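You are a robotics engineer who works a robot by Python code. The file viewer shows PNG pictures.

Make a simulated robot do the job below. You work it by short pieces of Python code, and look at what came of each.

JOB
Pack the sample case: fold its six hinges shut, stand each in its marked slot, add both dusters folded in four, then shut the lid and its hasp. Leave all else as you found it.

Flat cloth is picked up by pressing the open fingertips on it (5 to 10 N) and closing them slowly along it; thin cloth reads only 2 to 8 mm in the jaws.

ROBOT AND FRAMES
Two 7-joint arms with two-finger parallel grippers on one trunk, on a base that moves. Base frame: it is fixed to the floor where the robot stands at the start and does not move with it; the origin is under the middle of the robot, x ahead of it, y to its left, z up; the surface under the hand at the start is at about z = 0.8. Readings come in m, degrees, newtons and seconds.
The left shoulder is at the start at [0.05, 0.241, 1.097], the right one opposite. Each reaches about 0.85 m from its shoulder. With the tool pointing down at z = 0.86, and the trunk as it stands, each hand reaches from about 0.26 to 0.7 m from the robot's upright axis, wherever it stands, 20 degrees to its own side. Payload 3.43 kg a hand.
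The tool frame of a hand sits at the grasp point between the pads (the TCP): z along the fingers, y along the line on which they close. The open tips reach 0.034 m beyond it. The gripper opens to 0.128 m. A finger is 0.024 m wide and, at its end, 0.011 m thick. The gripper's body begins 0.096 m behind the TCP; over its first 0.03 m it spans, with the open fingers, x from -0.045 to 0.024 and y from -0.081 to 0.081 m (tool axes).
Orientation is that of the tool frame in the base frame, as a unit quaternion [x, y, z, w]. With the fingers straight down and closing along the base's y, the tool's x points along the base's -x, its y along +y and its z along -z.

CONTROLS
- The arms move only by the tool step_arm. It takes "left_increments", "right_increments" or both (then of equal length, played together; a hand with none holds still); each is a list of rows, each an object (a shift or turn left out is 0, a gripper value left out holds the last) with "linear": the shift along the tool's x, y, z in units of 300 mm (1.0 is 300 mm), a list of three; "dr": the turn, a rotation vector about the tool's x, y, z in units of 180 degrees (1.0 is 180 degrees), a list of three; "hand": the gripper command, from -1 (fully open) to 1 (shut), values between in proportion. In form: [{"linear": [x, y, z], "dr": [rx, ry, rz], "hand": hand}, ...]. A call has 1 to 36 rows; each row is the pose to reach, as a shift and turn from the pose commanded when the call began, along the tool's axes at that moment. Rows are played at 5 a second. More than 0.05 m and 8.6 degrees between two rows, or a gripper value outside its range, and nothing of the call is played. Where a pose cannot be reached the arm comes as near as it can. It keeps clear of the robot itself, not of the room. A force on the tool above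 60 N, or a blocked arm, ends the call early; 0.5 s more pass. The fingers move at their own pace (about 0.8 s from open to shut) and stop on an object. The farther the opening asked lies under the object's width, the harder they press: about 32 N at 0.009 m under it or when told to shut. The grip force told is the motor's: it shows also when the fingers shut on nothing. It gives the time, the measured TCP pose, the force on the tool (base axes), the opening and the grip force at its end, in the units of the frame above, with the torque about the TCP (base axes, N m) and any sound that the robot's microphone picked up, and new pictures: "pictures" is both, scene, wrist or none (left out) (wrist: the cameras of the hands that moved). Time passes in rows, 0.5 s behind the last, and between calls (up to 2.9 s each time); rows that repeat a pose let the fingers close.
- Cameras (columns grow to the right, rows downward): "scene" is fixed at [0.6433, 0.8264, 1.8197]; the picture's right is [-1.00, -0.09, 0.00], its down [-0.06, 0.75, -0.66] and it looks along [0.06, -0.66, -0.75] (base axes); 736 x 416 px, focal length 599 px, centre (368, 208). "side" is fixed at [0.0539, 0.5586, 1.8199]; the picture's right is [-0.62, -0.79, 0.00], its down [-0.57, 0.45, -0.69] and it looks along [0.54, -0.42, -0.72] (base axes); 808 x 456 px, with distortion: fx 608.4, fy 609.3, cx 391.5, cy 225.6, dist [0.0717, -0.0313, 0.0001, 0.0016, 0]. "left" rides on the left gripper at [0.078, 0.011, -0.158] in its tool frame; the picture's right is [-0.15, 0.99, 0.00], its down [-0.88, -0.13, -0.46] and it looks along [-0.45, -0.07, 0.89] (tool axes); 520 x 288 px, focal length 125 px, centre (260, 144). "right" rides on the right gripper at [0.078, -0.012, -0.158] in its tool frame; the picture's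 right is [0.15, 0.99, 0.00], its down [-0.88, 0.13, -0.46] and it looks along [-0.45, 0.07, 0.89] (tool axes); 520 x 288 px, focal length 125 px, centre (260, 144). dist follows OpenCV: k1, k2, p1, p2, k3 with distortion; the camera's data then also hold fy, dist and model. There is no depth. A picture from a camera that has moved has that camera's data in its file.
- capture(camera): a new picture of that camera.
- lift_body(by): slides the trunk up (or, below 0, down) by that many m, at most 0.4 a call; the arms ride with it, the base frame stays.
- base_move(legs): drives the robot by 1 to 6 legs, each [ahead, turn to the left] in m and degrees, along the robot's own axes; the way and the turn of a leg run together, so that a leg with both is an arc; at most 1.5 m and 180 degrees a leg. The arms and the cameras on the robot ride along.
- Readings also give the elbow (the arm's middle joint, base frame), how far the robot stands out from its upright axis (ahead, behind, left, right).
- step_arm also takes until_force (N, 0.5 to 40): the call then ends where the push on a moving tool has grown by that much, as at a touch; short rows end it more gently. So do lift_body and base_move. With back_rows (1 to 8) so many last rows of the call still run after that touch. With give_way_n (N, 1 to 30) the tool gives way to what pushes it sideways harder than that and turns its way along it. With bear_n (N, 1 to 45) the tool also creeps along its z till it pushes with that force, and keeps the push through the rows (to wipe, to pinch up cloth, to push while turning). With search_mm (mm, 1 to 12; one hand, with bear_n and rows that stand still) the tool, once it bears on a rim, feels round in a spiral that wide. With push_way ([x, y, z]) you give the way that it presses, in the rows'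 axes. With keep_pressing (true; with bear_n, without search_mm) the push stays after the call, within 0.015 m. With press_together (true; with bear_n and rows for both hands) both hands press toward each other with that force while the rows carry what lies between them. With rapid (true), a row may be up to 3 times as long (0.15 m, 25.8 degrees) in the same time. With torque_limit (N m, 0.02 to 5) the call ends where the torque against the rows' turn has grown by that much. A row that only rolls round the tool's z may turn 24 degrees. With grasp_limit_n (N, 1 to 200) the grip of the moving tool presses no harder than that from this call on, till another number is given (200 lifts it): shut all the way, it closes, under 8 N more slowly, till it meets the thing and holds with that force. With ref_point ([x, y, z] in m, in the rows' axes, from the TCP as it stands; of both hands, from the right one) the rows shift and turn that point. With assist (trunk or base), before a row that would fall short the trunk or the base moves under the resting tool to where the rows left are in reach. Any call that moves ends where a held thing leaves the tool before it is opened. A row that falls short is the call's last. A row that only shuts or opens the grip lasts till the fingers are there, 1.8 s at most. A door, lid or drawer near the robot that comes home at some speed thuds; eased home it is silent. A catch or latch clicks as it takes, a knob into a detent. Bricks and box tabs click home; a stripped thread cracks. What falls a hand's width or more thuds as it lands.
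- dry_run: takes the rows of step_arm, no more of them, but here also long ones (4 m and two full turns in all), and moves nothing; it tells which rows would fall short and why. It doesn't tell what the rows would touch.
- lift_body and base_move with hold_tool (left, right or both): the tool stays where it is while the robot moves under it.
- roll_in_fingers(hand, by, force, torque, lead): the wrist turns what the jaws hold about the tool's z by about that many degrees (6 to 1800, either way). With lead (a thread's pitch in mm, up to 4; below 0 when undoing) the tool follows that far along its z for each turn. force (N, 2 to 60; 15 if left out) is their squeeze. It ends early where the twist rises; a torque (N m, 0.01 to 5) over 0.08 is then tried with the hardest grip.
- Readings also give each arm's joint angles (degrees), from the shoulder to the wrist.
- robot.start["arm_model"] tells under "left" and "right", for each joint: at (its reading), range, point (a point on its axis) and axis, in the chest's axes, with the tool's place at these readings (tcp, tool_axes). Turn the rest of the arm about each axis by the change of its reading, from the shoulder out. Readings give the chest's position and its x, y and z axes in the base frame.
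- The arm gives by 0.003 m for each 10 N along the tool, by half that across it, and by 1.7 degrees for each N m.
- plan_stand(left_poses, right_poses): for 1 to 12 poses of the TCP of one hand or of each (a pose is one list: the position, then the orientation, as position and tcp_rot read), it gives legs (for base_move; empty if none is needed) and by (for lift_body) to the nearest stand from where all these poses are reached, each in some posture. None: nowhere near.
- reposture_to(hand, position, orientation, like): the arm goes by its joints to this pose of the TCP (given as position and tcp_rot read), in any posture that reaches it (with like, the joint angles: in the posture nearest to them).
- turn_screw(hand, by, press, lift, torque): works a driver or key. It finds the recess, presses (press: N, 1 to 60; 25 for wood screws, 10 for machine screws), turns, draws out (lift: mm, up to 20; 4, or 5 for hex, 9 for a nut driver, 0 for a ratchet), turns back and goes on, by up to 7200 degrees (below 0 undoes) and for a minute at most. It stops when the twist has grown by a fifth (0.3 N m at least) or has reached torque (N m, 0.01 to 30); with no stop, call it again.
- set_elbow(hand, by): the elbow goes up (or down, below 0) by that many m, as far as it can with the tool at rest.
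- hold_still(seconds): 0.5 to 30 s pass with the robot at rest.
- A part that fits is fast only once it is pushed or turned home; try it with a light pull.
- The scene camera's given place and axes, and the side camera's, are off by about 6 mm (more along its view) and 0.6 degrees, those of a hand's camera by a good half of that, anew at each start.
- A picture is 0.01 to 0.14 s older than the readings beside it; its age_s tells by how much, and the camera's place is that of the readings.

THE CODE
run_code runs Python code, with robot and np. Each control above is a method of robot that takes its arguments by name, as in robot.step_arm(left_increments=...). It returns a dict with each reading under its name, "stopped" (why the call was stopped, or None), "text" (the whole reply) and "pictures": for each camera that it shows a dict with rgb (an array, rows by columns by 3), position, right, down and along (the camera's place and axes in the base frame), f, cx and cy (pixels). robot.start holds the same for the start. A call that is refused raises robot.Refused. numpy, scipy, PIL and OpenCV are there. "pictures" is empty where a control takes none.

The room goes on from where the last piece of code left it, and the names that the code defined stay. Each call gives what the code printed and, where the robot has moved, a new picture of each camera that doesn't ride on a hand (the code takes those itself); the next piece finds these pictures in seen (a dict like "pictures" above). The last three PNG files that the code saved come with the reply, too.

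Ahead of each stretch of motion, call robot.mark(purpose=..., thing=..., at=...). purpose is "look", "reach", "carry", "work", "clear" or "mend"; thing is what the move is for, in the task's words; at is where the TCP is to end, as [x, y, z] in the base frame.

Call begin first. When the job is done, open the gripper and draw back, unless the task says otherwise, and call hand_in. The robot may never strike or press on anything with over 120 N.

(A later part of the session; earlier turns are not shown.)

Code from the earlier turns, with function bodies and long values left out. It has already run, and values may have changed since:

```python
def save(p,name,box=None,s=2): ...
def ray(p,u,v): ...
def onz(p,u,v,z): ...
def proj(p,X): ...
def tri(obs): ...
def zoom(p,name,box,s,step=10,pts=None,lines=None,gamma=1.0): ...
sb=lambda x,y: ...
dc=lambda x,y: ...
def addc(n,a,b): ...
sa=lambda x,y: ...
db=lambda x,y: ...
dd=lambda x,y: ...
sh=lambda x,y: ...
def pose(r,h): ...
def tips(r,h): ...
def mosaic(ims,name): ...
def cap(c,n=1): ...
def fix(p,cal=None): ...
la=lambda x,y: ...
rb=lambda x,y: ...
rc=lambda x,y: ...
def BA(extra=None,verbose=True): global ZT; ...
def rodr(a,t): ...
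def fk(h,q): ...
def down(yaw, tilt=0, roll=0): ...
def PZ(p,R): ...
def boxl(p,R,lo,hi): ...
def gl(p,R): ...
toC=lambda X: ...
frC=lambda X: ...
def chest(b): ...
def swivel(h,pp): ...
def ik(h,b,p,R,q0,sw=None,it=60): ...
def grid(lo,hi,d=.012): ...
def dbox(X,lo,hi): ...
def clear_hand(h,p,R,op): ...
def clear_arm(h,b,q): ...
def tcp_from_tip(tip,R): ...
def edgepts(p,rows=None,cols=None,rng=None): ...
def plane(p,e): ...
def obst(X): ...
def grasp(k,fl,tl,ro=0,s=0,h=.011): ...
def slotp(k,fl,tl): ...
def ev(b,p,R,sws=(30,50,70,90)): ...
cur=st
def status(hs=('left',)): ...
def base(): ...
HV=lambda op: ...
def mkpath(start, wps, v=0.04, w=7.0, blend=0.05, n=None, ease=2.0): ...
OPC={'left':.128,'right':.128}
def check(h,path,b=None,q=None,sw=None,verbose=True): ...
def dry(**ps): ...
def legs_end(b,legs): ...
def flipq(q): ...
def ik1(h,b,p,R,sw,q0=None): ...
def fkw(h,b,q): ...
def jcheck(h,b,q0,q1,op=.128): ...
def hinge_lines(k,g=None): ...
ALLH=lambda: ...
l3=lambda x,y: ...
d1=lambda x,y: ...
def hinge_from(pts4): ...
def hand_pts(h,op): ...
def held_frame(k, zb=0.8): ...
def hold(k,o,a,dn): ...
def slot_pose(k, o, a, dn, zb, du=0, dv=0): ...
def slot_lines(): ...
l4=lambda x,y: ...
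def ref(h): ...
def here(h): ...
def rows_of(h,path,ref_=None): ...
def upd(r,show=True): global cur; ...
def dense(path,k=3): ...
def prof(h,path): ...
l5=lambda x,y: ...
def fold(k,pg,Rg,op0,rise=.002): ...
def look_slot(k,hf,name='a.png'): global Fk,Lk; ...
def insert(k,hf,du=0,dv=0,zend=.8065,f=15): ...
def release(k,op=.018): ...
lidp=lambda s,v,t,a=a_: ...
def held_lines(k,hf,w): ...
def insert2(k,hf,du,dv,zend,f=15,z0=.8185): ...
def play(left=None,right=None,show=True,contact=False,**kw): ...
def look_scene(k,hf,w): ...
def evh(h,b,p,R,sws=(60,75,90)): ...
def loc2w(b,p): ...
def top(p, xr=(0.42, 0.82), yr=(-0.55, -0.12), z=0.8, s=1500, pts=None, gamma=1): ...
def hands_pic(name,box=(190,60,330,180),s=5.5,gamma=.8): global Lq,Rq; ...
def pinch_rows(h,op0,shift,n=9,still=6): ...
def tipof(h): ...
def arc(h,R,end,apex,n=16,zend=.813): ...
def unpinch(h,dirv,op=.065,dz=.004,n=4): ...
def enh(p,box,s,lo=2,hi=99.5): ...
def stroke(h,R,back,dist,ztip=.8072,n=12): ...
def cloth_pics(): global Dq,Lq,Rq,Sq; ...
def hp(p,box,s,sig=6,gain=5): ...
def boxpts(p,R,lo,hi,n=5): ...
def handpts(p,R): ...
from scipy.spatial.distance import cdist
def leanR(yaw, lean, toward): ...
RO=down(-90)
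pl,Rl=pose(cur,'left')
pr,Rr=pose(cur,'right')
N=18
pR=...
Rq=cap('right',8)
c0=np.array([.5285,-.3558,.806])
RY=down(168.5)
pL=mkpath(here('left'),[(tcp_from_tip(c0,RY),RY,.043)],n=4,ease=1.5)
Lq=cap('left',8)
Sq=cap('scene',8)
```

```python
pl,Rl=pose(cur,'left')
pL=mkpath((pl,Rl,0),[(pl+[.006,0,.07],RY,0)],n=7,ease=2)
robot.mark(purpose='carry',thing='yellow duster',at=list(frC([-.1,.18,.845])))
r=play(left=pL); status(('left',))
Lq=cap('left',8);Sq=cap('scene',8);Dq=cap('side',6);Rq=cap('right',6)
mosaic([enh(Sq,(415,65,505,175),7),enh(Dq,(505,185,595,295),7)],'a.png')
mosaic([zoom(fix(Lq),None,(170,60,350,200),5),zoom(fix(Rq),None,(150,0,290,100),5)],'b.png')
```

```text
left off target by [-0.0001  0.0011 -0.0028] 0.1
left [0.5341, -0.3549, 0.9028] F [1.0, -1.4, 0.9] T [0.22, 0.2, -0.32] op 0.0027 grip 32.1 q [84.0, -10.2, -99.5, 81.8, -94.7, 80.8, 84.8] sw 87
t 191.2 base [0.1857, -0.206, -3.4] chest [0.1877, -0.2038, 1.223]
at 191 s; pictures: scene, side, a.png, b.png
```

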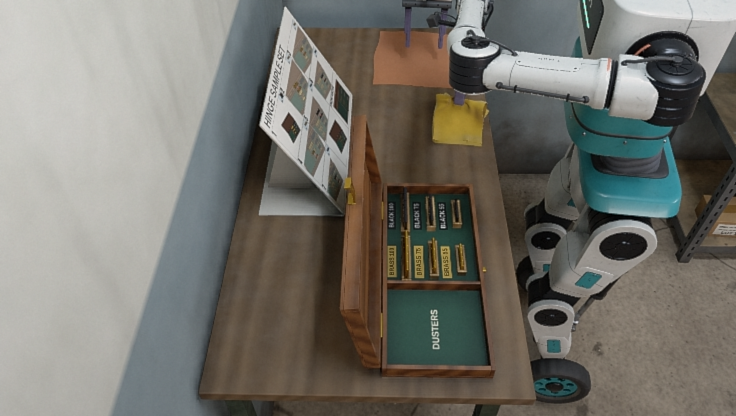

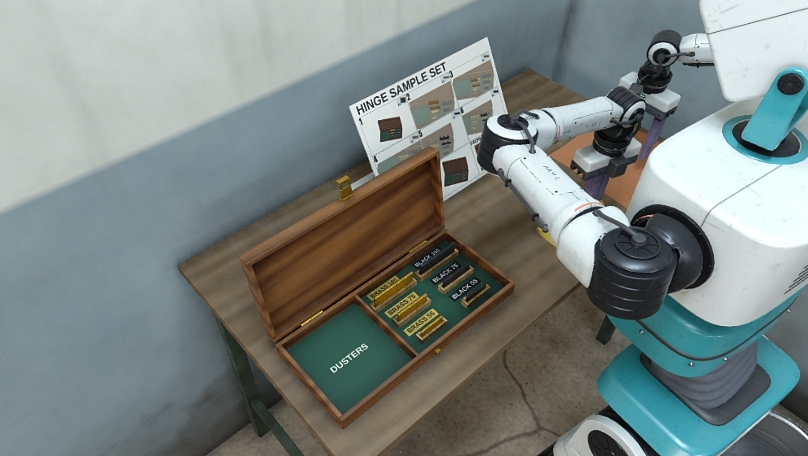

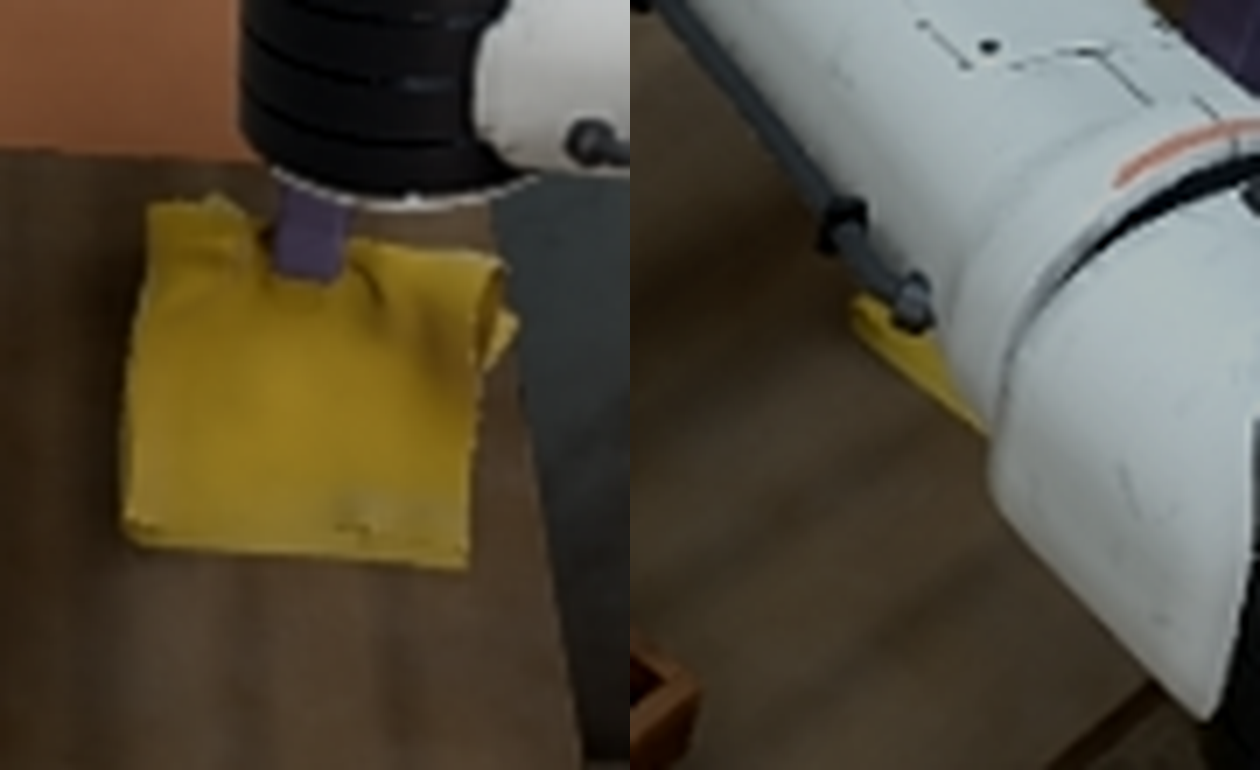

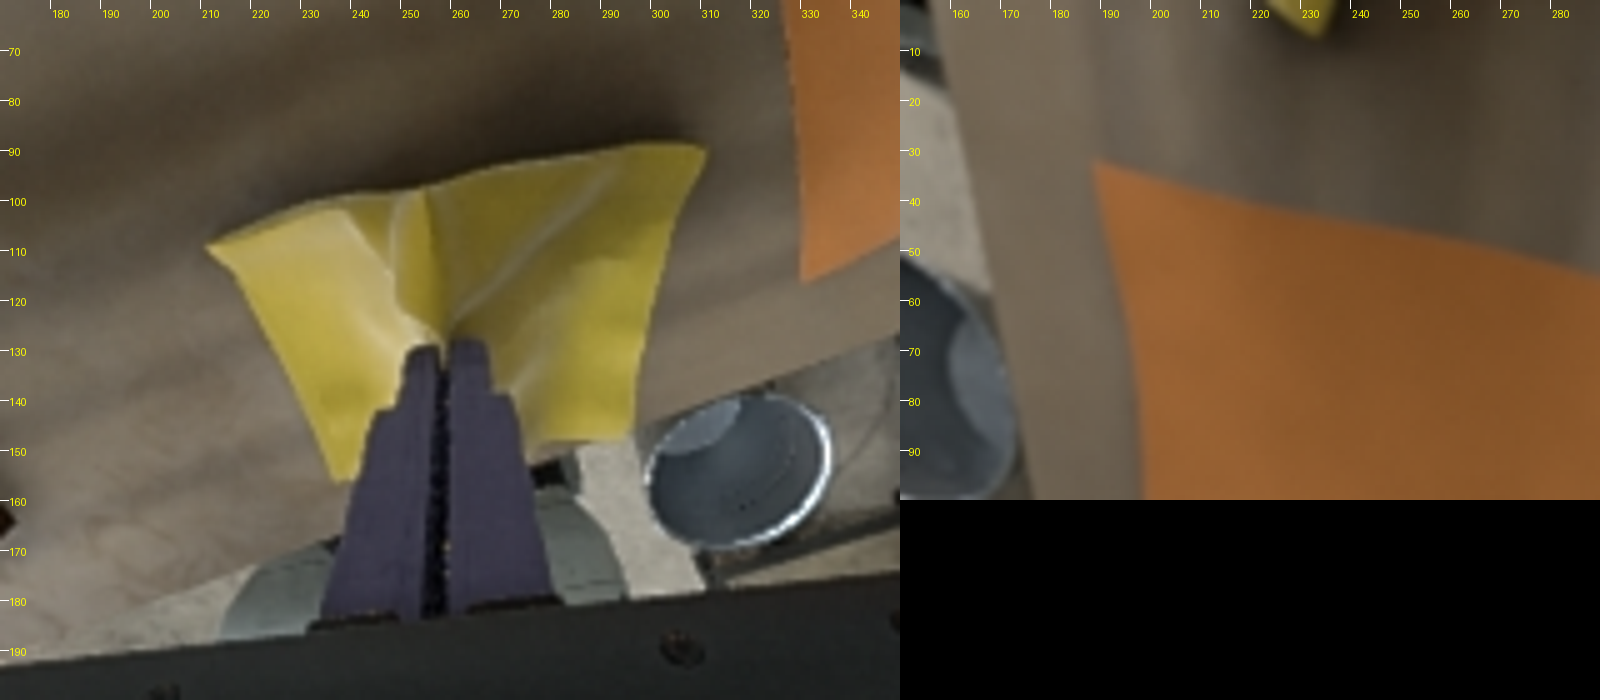

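```python
pl,Rl=pose(cur,'left')
R1=leanR(183.4,12,93.4)
tA=frC([-.1,.075,.985])
pL=mkpath((pl,Rl,0),[(tcp_from_tip([.545,-.345,.965],RY),RY,0),(tcp_from_tip(frC([-.105,-.27,.99]),down(178)),down(178),0),(tcp_from_tip(tA,R1),R1,0)],v=.03,blend=.06,ease=4)
check('left',pL);dry(left=pL)
robot.mark(purpose='carry',thing='yellow duster',at=list(frC([-.1,.18,.845])))
r=play(left=pL); status(('left',))
Lq=cap('left',8);Sq=cap('scene',8);Dq=cap('side',6)
mosaic([zoom(fix(Sq),None,(370,200,510,380),5),zoom(fix(Dq),None,(250,190,430,370),5)],'a.png')
mosaic([zoom(fix(Lq),None,(150,40,370,200),6)],'b.png')
```

```text
left n 26 hand 0.105 hasp @20 | arm 0.179 hasp @19 | joint 13 j2 @0 | err 0.0001 q [ 91.  89. -86. 107. -78.  89.  26.] sw 93
dry: every row is in reach
left [0.5847, 0.1993, 1.0179] F [1.3, -2.1, -0.1] T [0.4, 0.13, -0.28] op 0.0027 grip 31.6 q [88.9, 88.7, -84.1, 107.3, -78.0, 89.6, 26.0] sw 93
t 197.0 base [0.1857, -0.206, -3.4] chest [0.1877, -0.2039, 1.2229]
at 198 s; pictures: scene, side, a.png, b.png
```

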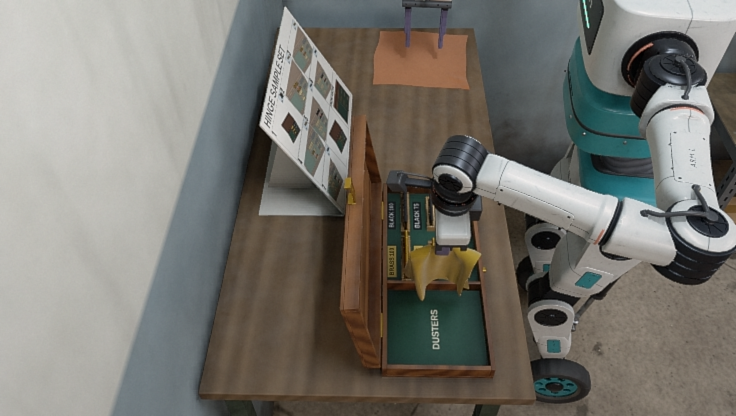

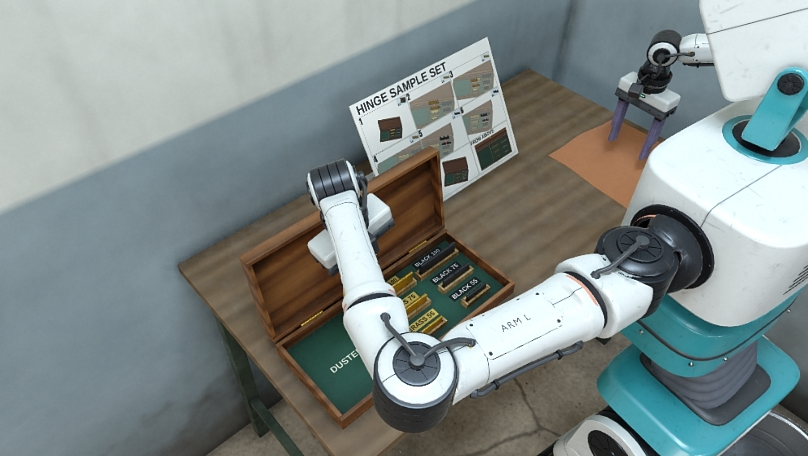

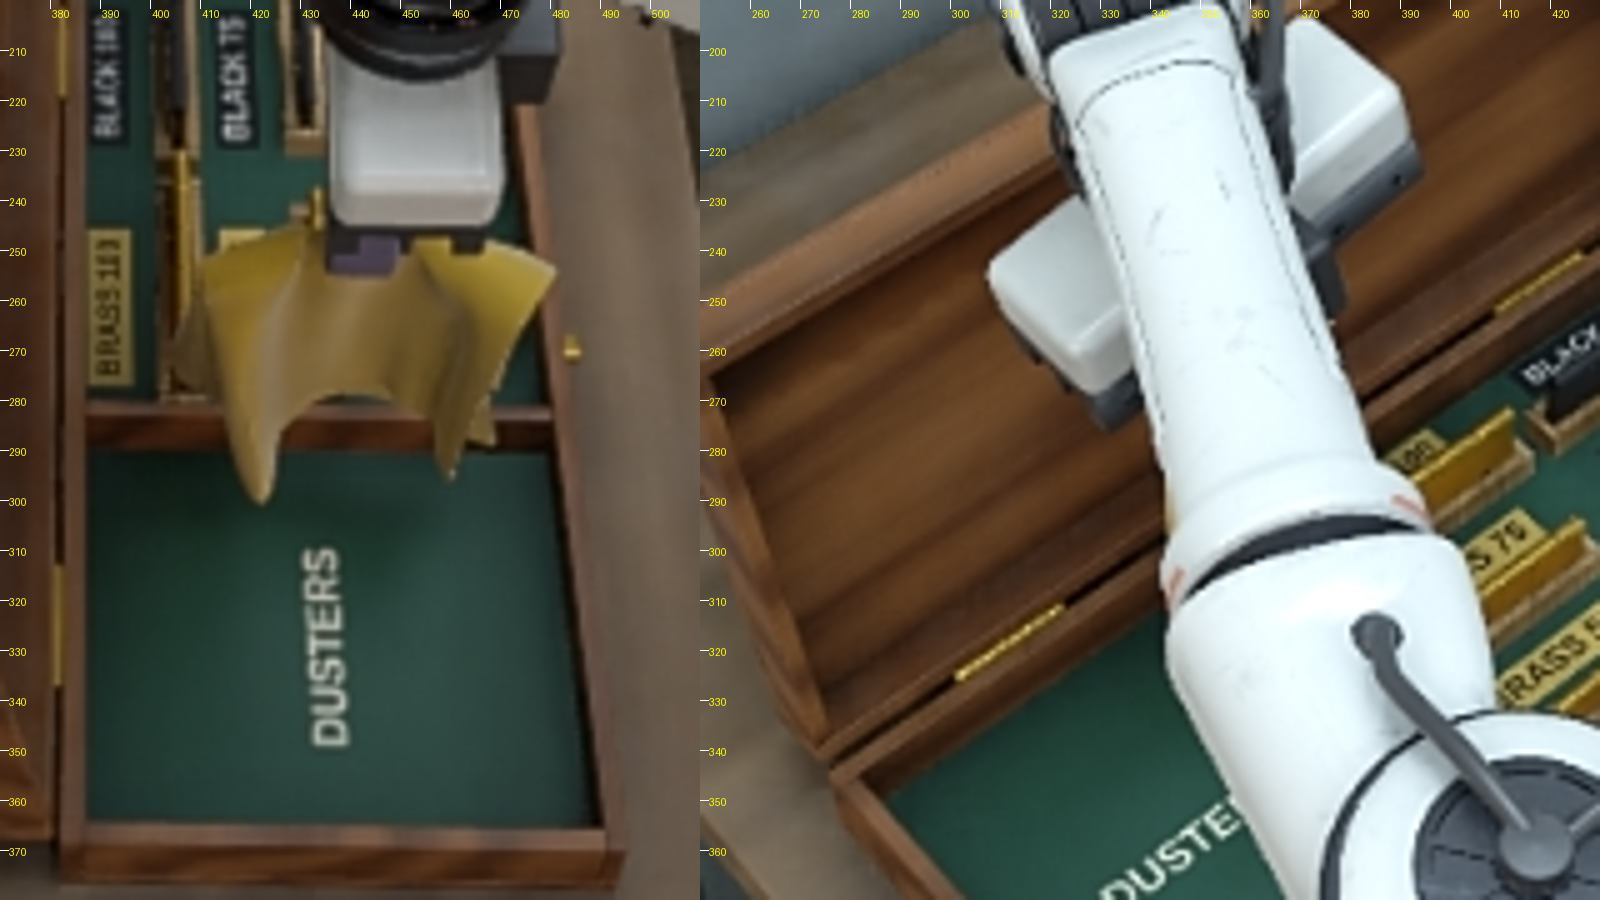

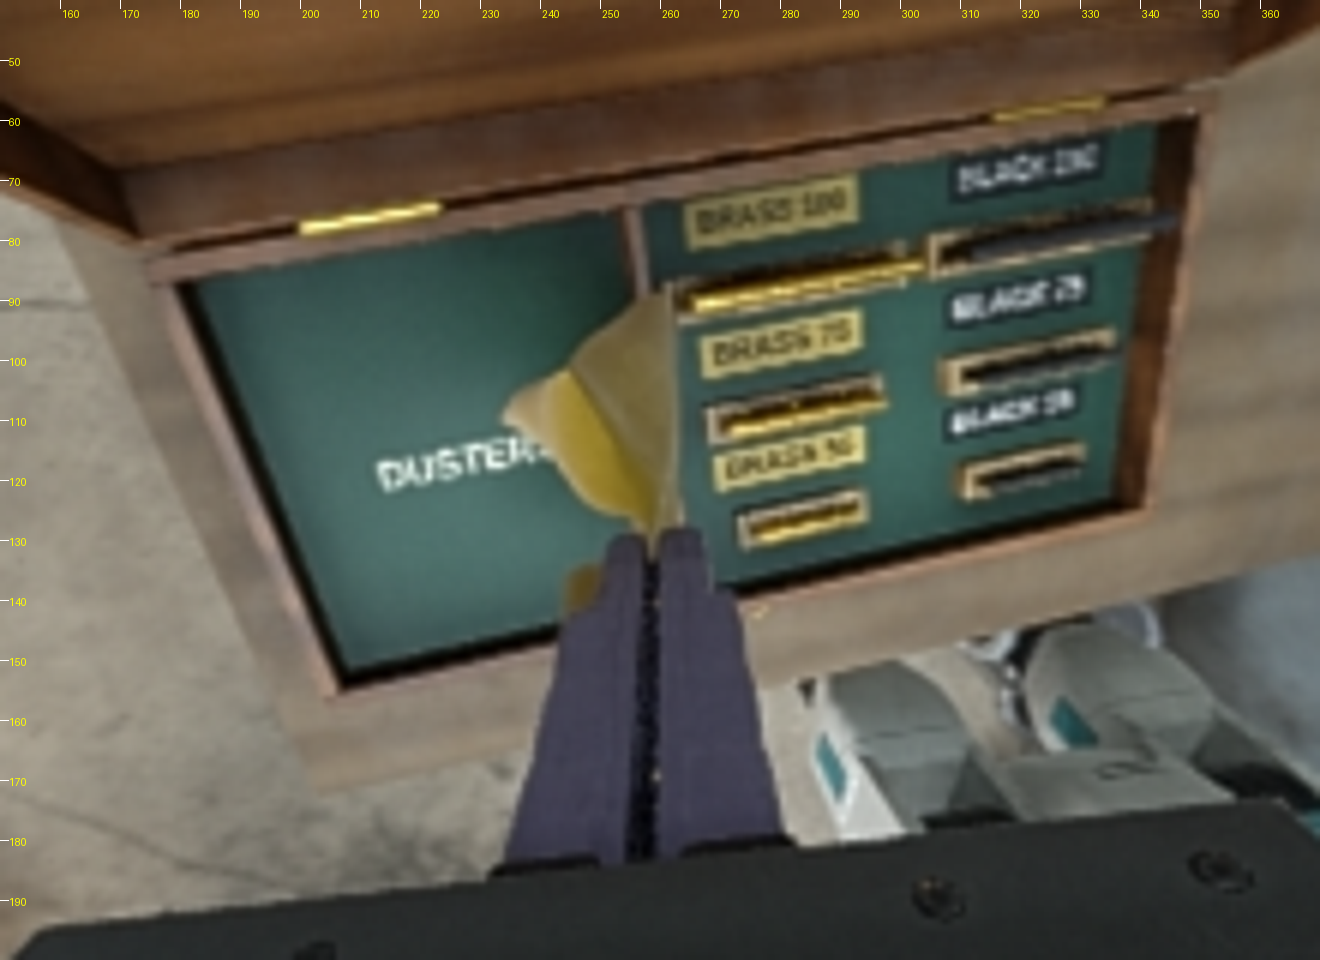

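```python
FS,FL=fix(Sq),fix(Lq)
def T(a,b):
    r_=tri([(FS,*a),(FL,*b)]); return r_
for a_,b_ in [((420.5,300.5),(233.7,109)),((458,295.5),(244,138)),((408.5,252),(262,87)),((408.5,252),(244.5,101.5)),((402.5,273),(262,87))]:
    r_=T(a_,b_); X=r_[0] if isinstance(r_,tuple) else r_
    print(a_,b_,toC(X).round(3),r_[1] if isinstance(r_,tuple) else '')
print(toC(tipof('left')))
Sq=cap('scene',16);Lq=cap('left',16)
mosaic([enh(Sq,(395,235,490,310),9),enh(Lq,(225,80,275,150),9.5)],'a.png')
```

```text
(420.5, 300.5) (233.7, 109) [-0.07   0.109  0.87 ] [array([ 0.4, -0.1]), array([-0.1, -0.3])]
(458, 295.5) (244, 138) [-0.139  0.101  0.88 ] [array([ 1.1, -0.6]), array([-0.5, -0.8])]
(408.5, 252) (262, 87) [-0.038  0.053  0.943] [array([-3.5, -0. ]), array([0.5, 4.1])]
(408.5, 252) (244.5, 101.5) [-0.042  0.09   0.993] [array([ 0.4, -0.1]), array([-0.2, -0.6])]
(402.5, 273) (262, 87) [-0.037  0.031  0.846] [array([-0.3,  0. ]), array([0. , 0.3])]
[-0.10049664  0.07487694  0.98460821]
at 198 s; pictures: a.png
```

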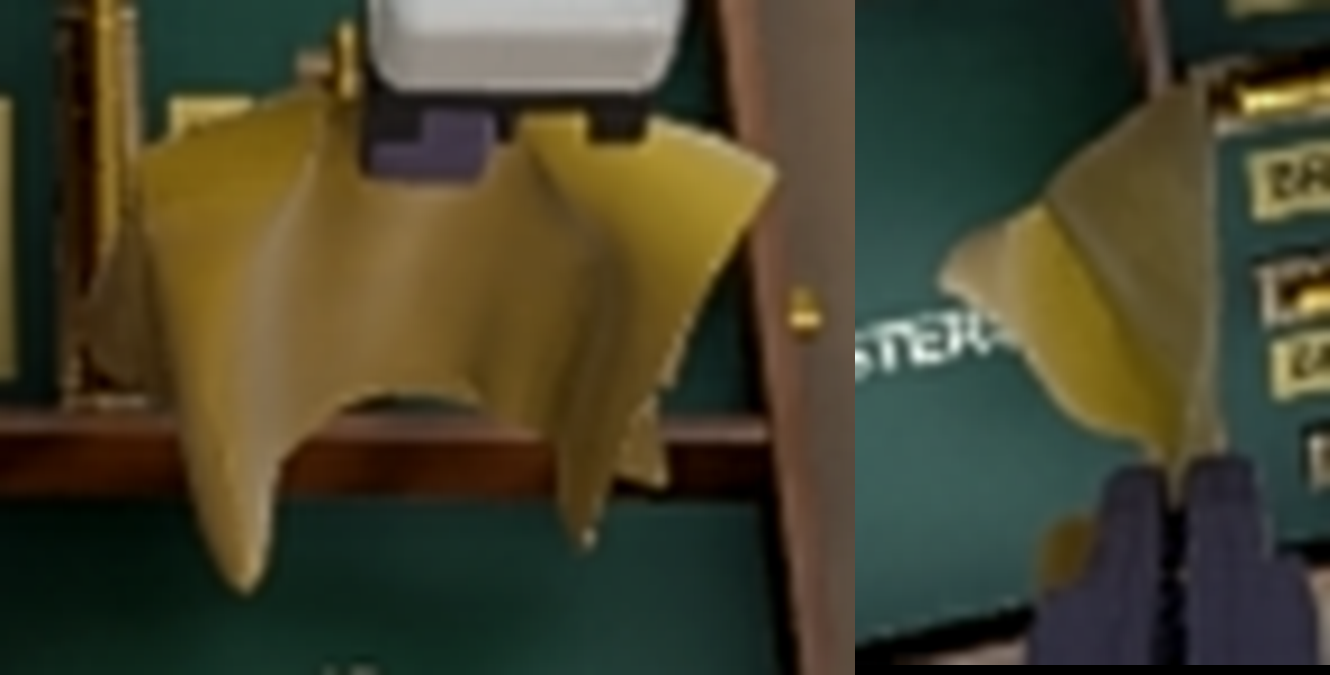

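```python
Ra=leanR(183.4,0,93.4); Rb=leanR(183.4,10,-86.6); Rc=leanR(183.4,30,-86.6)
W=lambda t,R,op=0:(tcp_from_tip(frC(t),R),R,op)
pA=mkpath(here('left'),[W([-.1,.19,.985],Ra),W([-.1,.24,.962],Ra)],v=.025,blend=.04,ease=3)
pB=mkpath(pA[-1],[W([-.1,.195,.935],Rb),W([-.1,.125,.865],leanR(183.4,22,-86.6)),W([-.1,.09,.822],Rc)],v=.016,blend=.03,ease=2)
q=check('left',pA);check('left',pB,q=q);prof('left',pB);dry(left=pA+pB)
```

```text
left n 10 hand 0.111 lid @9 | arm 0.203 lid @9 | joint 20 j6 @5 | err 0.0002 q [ 87.  93. -86.  91. -90.  92.   5.] sw 91
left n 16 hand 0.018 case @15 | arm 0.087 lid @15 | joint 20 j6 @15 | err 0.0001 q [  72.   63. -100.  110. -123.   95.   61.] sw 81
109l 108l 102l 92l 81l 71l 60l 51l 44l 40l 38l 38l 38l 26c 19c 18c
dry: every row is in reach
at 198 s; pictures: scene, side
```

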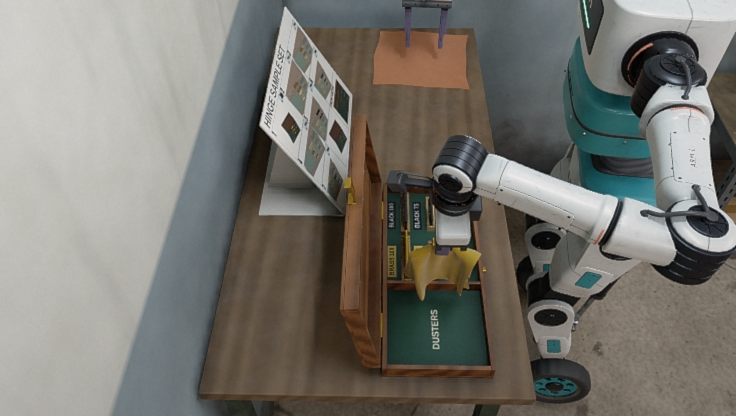

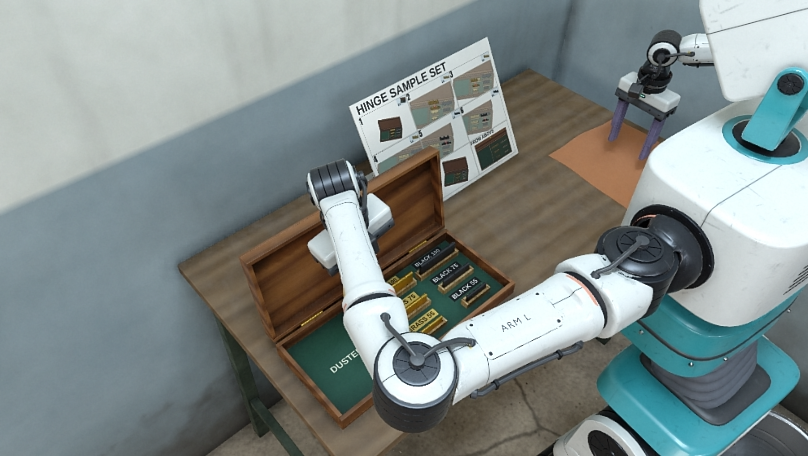

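```python
pA=mkpath(here('left'),[W([-.1,.18,.985],Ra),W([-.1,.235,.966],Rb)],v=.022,blend=.04,ease=3)
check('left',pA)
robot.mark(purpose='carry',thing='yellow duster',at=list(frC([-.1,.075,.85])))
r=play(left=pA); status(('left',))
Lq=cap('left',8);Sq=cap('scene',8);Dq=cap('side',6)
mosaic([zoom(fix(Sq),None,(380,270,520,416),5.5),zoom(fix(Dq),None,(240,270,390,420),5.5)],'a.png')
mosaic([zoom(fix(Lq),None,(190,60,350,190),7)],'b.png')
```

```text
left n 10 hand 0.111 lid @9 | arm 0.202 lid @9 | joint 20 j6 @5 | err 0.0002 q [ 87.  92. -86.  99. -99.  94.  14.] sw 91
left [0.576, 0.3467, 0.9988] F [0.0, -1.1, 2.1] T [0.28, -0.15, -0.2] op 0.0023 grip 31.7 q [83.9, 92.0, -82.6, 99.4, -99.1, 93.6, 13.9] sw 91
t 200.4 base [0.1857, -0.206, -3.4] chest [0.1877, -0.2039, 1.2229]
at 201 s; pictures: scene, side, a.png, b.png
```

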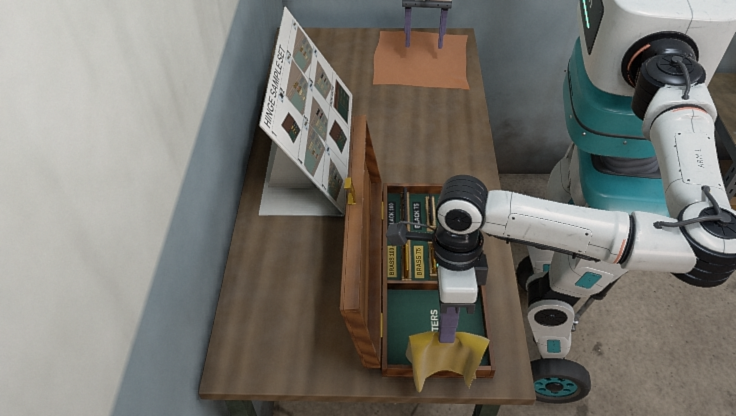

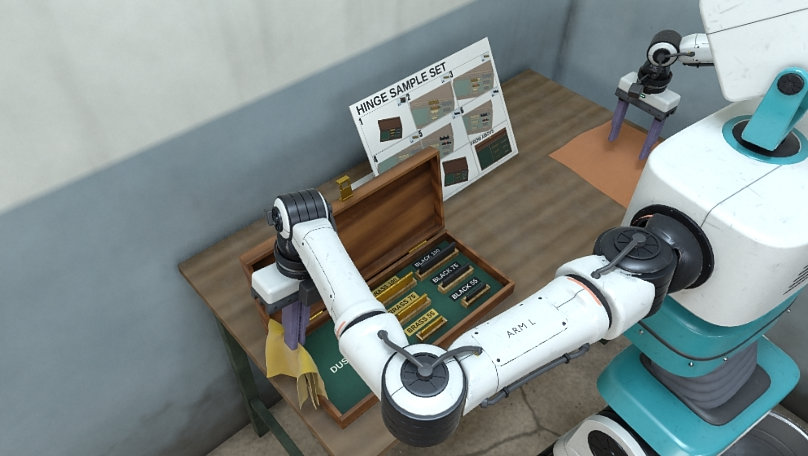

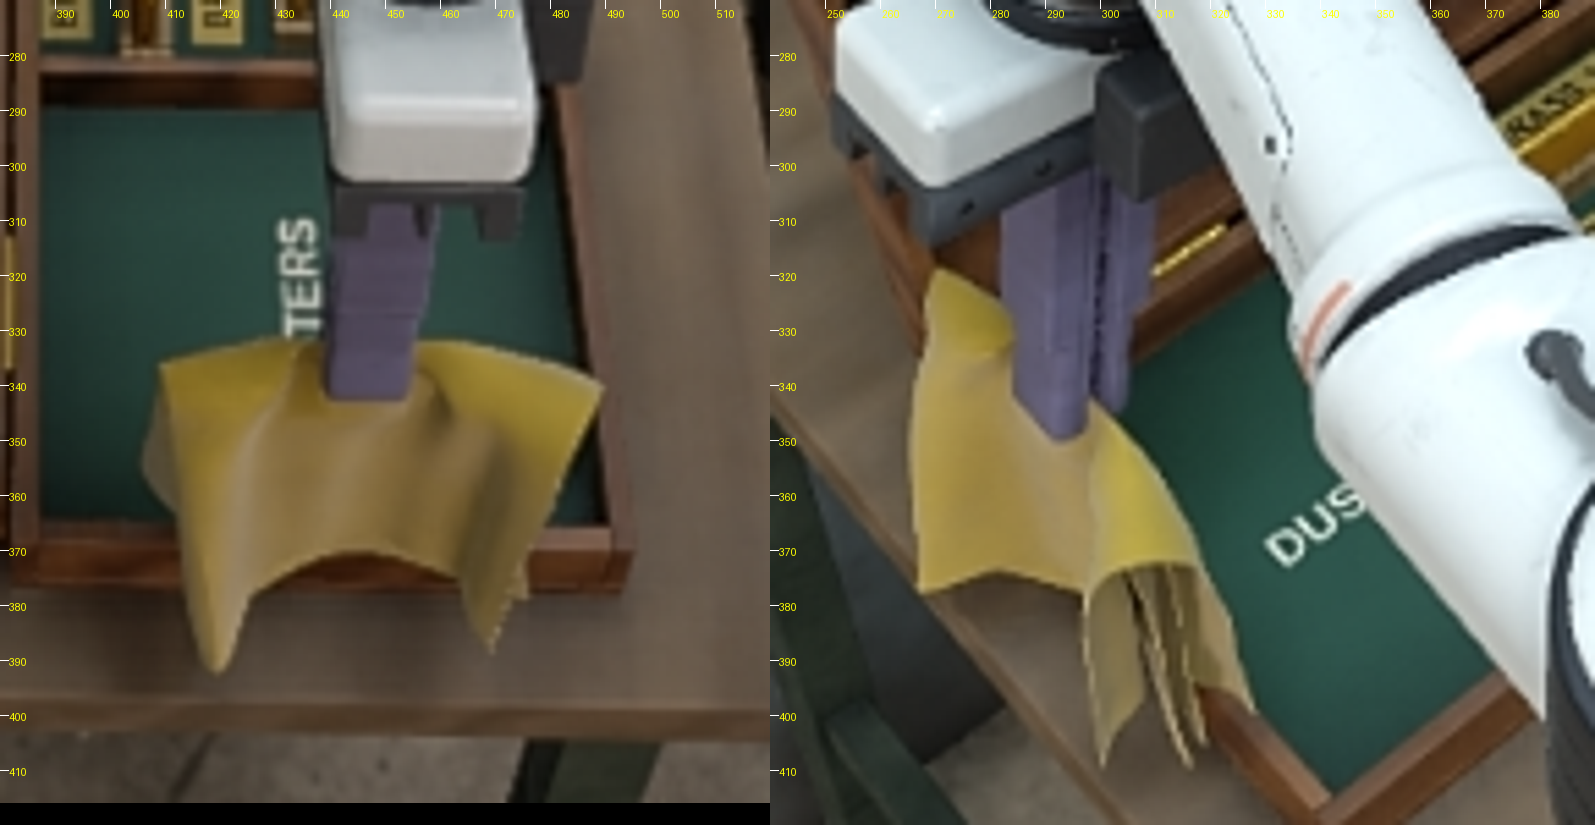

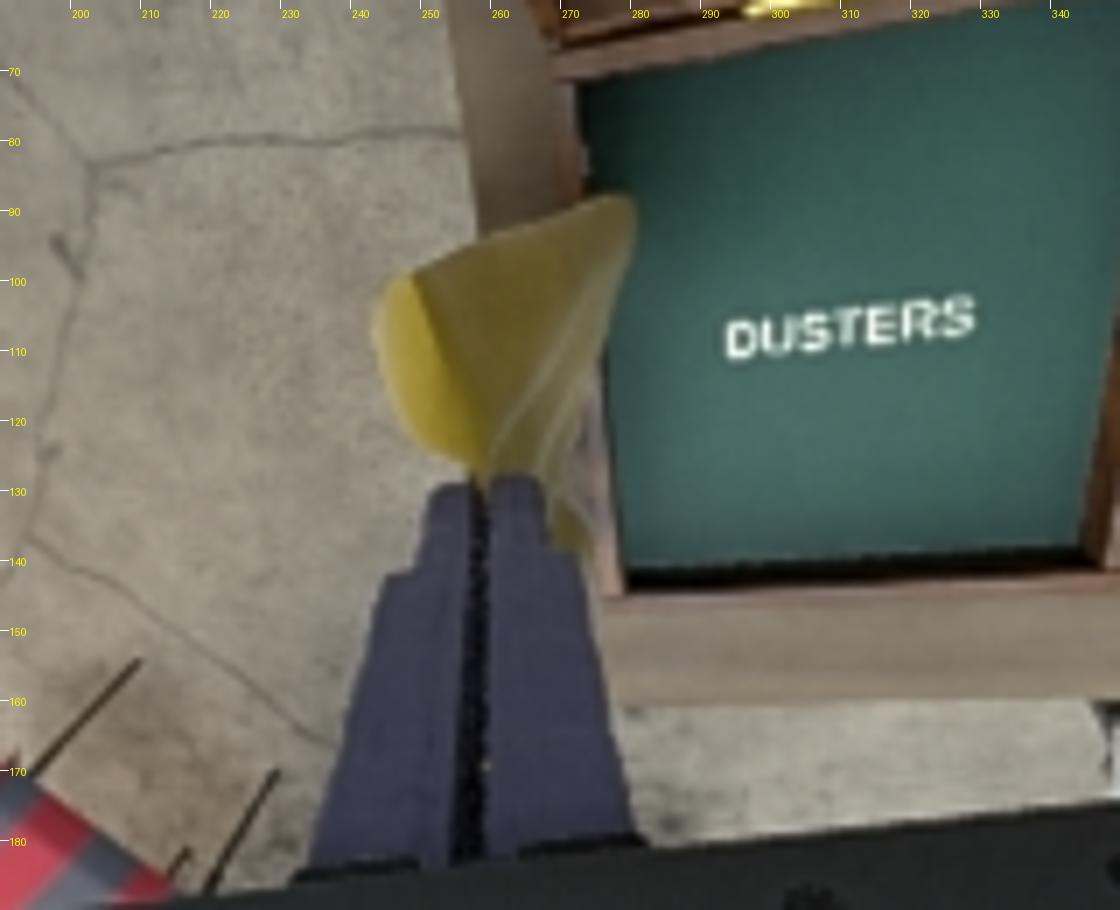

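```python
FS,FL,FD=fix(Sq),fix(Lq),fix(Dq)
for nm,o in [('back far',[(FS,405.7,354),(FL,280,90)]),('back near',[(FD,328,399.3),(FL,274,139.5)]),('front far',[(FS,419.5,392.5),(FD,267,378)]),('front near',[(FS,469.3,388.7),(FD,300.3,409.5)]),('inner near',[(FS,476,379),(FD,316.5,409.7)]),('inner near2',[(FS,476,379),(FD,319,405.5)]),('front mid',[(FS,445,370.5),(FD,298,379)]),('top far',[(FS,409,336.3),(FD,270.3,318.7),(FL,249,99)]),('top near',[(FS,489.3,340),(FD,308,372)])]:
    X,e=tri(o); print(nm,toC(X).round(3),e)
print(toC(tipof('left')))
```

```text
back far [-0.044  0.203  0.844] [array([ 1.4, -0.1]), array([-0.1, -1.2])]
back near [-0.163  0.225  0.854] [array([-0.8,  0.3]), array([0.5, 0.2])]
front far [-0.063  0.281  0.857] [array([0., 0.]), array([ 0., -0.])]
front near [-0.147  0.27   0.853] [array([-0. , -0.1]), array([-0. ,  0.1])]
inner near [-0.161  0.248  0.845] [array([-0.1, -0.2]), array([-0.1,  0.2])]
inner near2 [-0.16   0.244  0.845] [array([-0.9, -2.5]), array([-1.2,  2.4])]
front mid [-0.106  0.245  0.868] [array([-0.1, -0.4]), array([-0.2,  0.4])]
top far [-0.041  0.24   0.974] [array([0.3, 0.1]), array([ 0.1, -0.1]), array([-0.2, -0.4])]
top near [-0.165  0.251  0.982] [array([0.6, 1.6]), array([ 0.8, -1.6])]
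[-0.10032027  0.23519665  0.9652915 ]
at 201 s; pictures: none, as the robot has not moved
```

```python
Ln=lambda a:leanR(183.4,a,-86.6)
pB=mkpath(here('left'),[W([-.1,.268,.962],Ln(10)),W([-.1,.262,.932],Ln(12)),W([-.1,.215,.927],Ln(15)),W([-.1,.17,.905],Ln(19)),W([-.1,.135,.87],Ln(23)),W([-.1,.113,.842],Ln(25)),W([-.1,.098,.829],Ln(25))],v=.014,blend=.016,ease=2)
check('left',pB);dry(left=pB)
robot.mark(purpose='carry',thing='yellow duster',at=list(pB[-1][0]))
r=play(left=pB); status(('left',))
Lq=cap('left',8);Sq=cap('scene',8);Dq=cap('side',6)
mosaic([zoom(fix(Sq),None,(370,250,510,396),5.5),zoom(fix(Dq),None,(265,270,415,420),5.5)],'a.png')
mosaic([zoom(fix(Lq),None,(150,40,350,190),6)],'b.png')
```

```text
left n 22 hand 0.032 case @21 | arm 0.091 hasp @21 | joint 21 j6 @0 | err 0.0002 q [  70.   68.  -95.  111. -121.   92.   56.] sw 82
dry: every row is in reach
left [0.5846, 0.2004, 0.8589] F [-0.5, -0.9, 0.7] T [0.12, 0.15, 0.11] op 0.0023 grip 32.4 q [73.4, 67.6, -99.1, 111.4, -119.9, 90.5, 56.3] sw 81
t 205.5 base [0.1856, -0.206, -3.4] chest [0.1877, -0.2039, 1.2234]
at 206 s; pictures: scene, side, a.png, b.png
```

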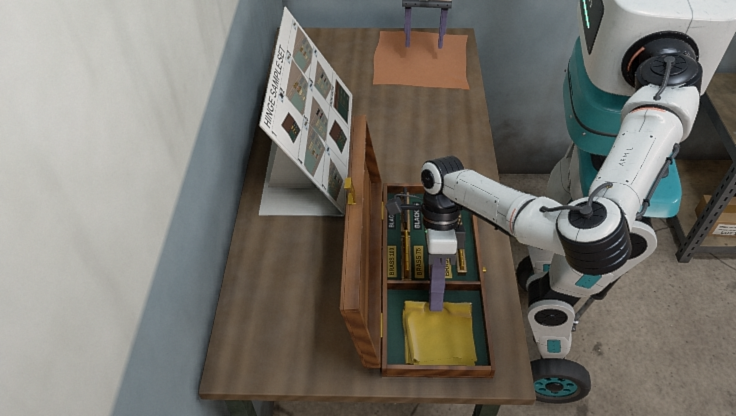

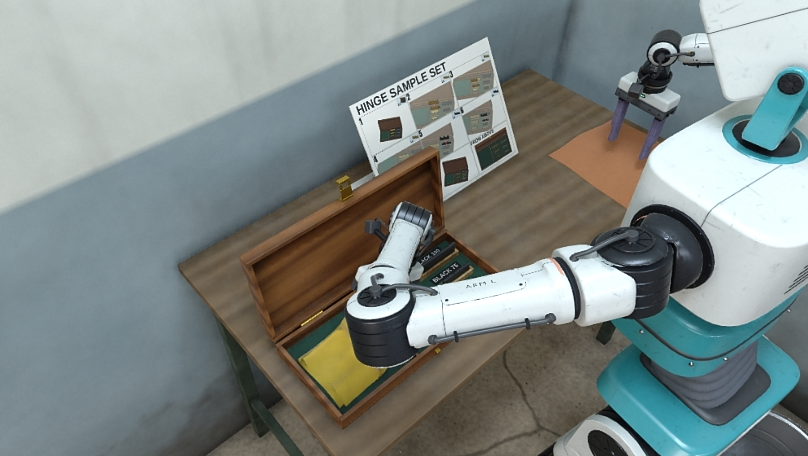

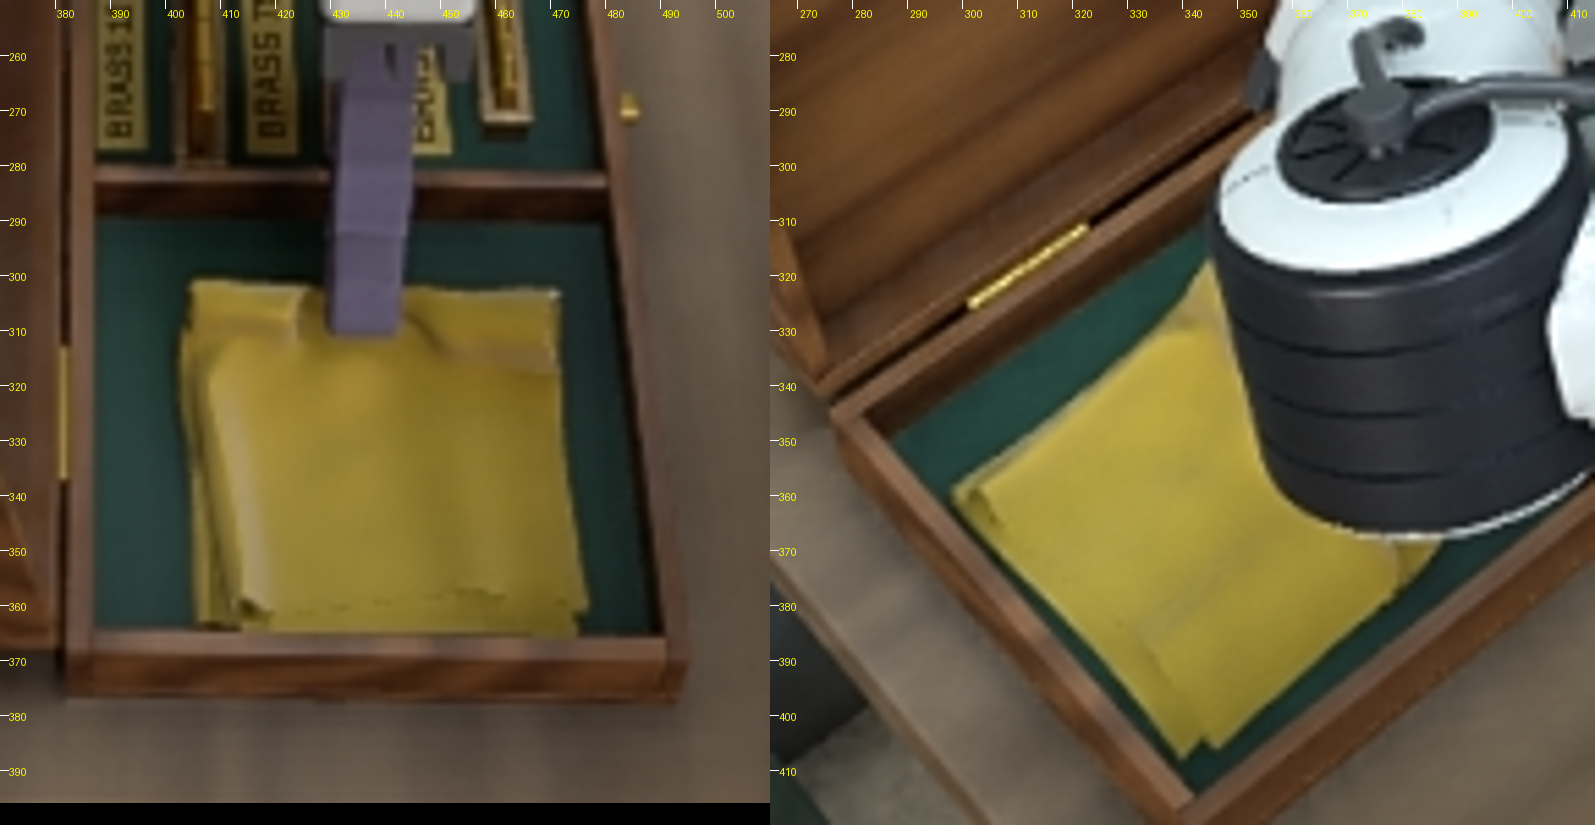

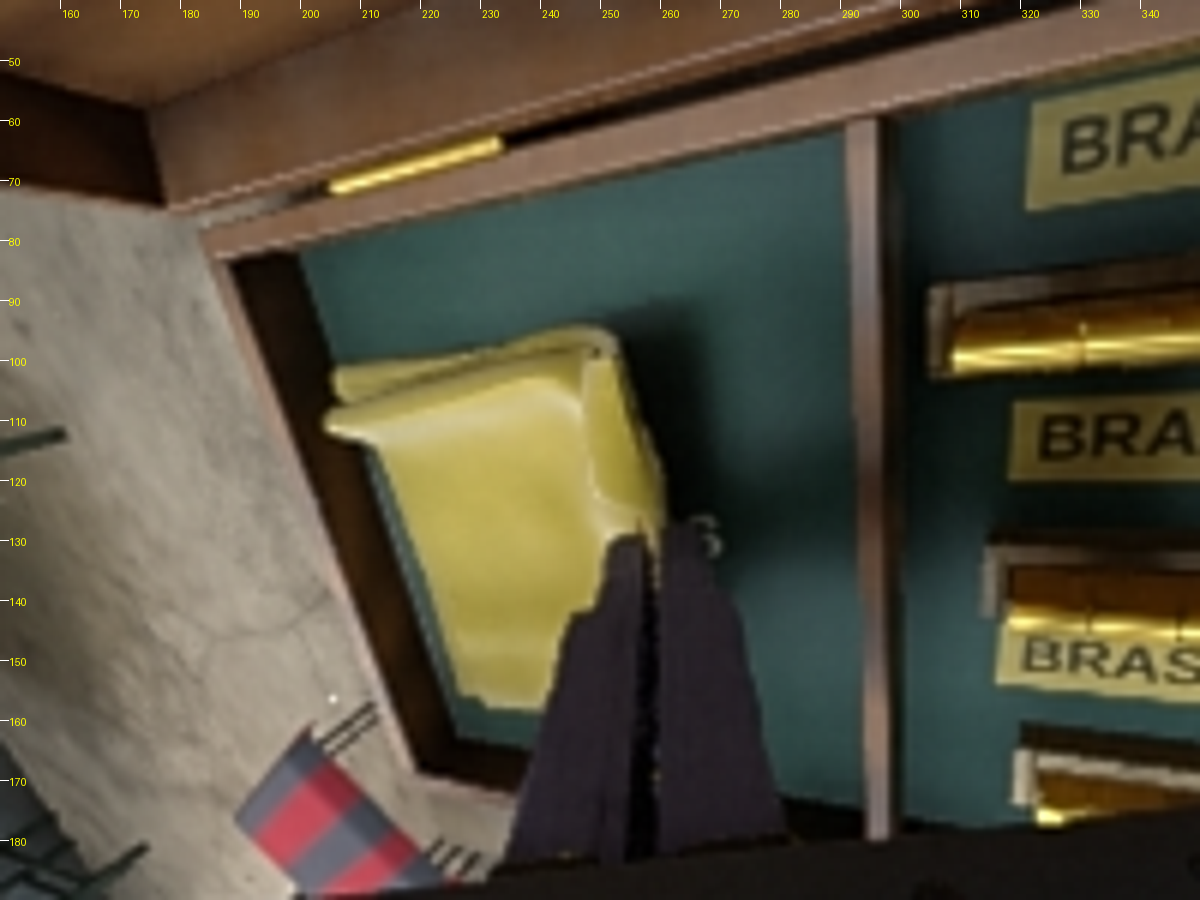

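```python
R25=Ln(25); ax=R25.apply([0,0,1])
tB=frC([-.1,.090,.8225])
pL=mkpath(here('left'),[(tcp_from_tip(tB,R25),R25,0)],n=3,ease=1)
pL+=[(pL[-1][0],R25,.02)]*3
pL2=mkpath(pL[-1],[(tcp_from_tip(tB-ax*.035,R25),R25,.02),(tcp_from_tip(frC([-.125,.03,.93]),leanR(170,10,-86.6)),leanR(170,10,-86.6),.03)],v=.018,blend=.02,ease=2)
pL+=pL2
check('left',pL);prof('left',pL)
n=len(pL)
pR=mkpath(here('right'),[(tcp_from_tip([.628,-.552,.83],RO),RO,.08),(tcp_from_tip([.628,-.546,.8055],RO),RO,.08)],n=n,blend=.02)
check('right',pR);dry(left=pL,right=pR)
robot.mark(purpose='clear',thing='yellow duster (the right hand reaches for the orange duster)',at=list(pL[-1][0]))
r=play(left=pL,right=pR); status(('left','right'))
Lq=cap('left',8);Sq=cap('scene',8);Dq=cap('side',6)
mosaic([zoom(fix(Sq),None,(370,250,510,396),5.5),zoom(fix(Dq),None,(265,270,415,420),5.5)],'a.png')
mosaic([zoom(fix(Lq),None,(130,40,330,190),6)],'b.png')
```

```text
left n 15 hand 0.014 case @3 | arm 0.090 lid @2 | joint 20 j6 @9 | err 0.0000 q [  84.   76.  -89.  124. -100.   95.   42.] sw 89
26c 22c 16c 14c 14c 14c 14c 14c 19c 33c 49c 62h 70h 78h 80h
right n 15 hand 0.155 card @14 | arm 0.268 card @14 | joint 40 j6 @0 | err 0.0001 q [  77.   56. -100.   95.  -99.   71.  -52.] sw 81
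dry: every row is in reach
left [0.5634, 0.1394, 0.9635] F [-0.3, -2.4, -0.5] T [0.38, 0.12, -0.19] op 0.0285 grip 0.1 q [84.9, 75.3, -90.0, 124.0, -99.5, 95.1, 42.4] sw 89
right [0.6283, -0.5457, 0.8393] F [-0.9, -0.6, 1.8] T [-0.15, -0.06, 0.11] op 0.0788 grip 0.1 q [76.5, 55.8, -98.6, 94.7, -99.4, 71.1, -52.3] sw 82
t 209.0 base [0.1857, -0.206, -3.4] chest [0.1877, -0.2039, 1.2232]
at 209 s; pictures: scene, side, a.png, b.png
```

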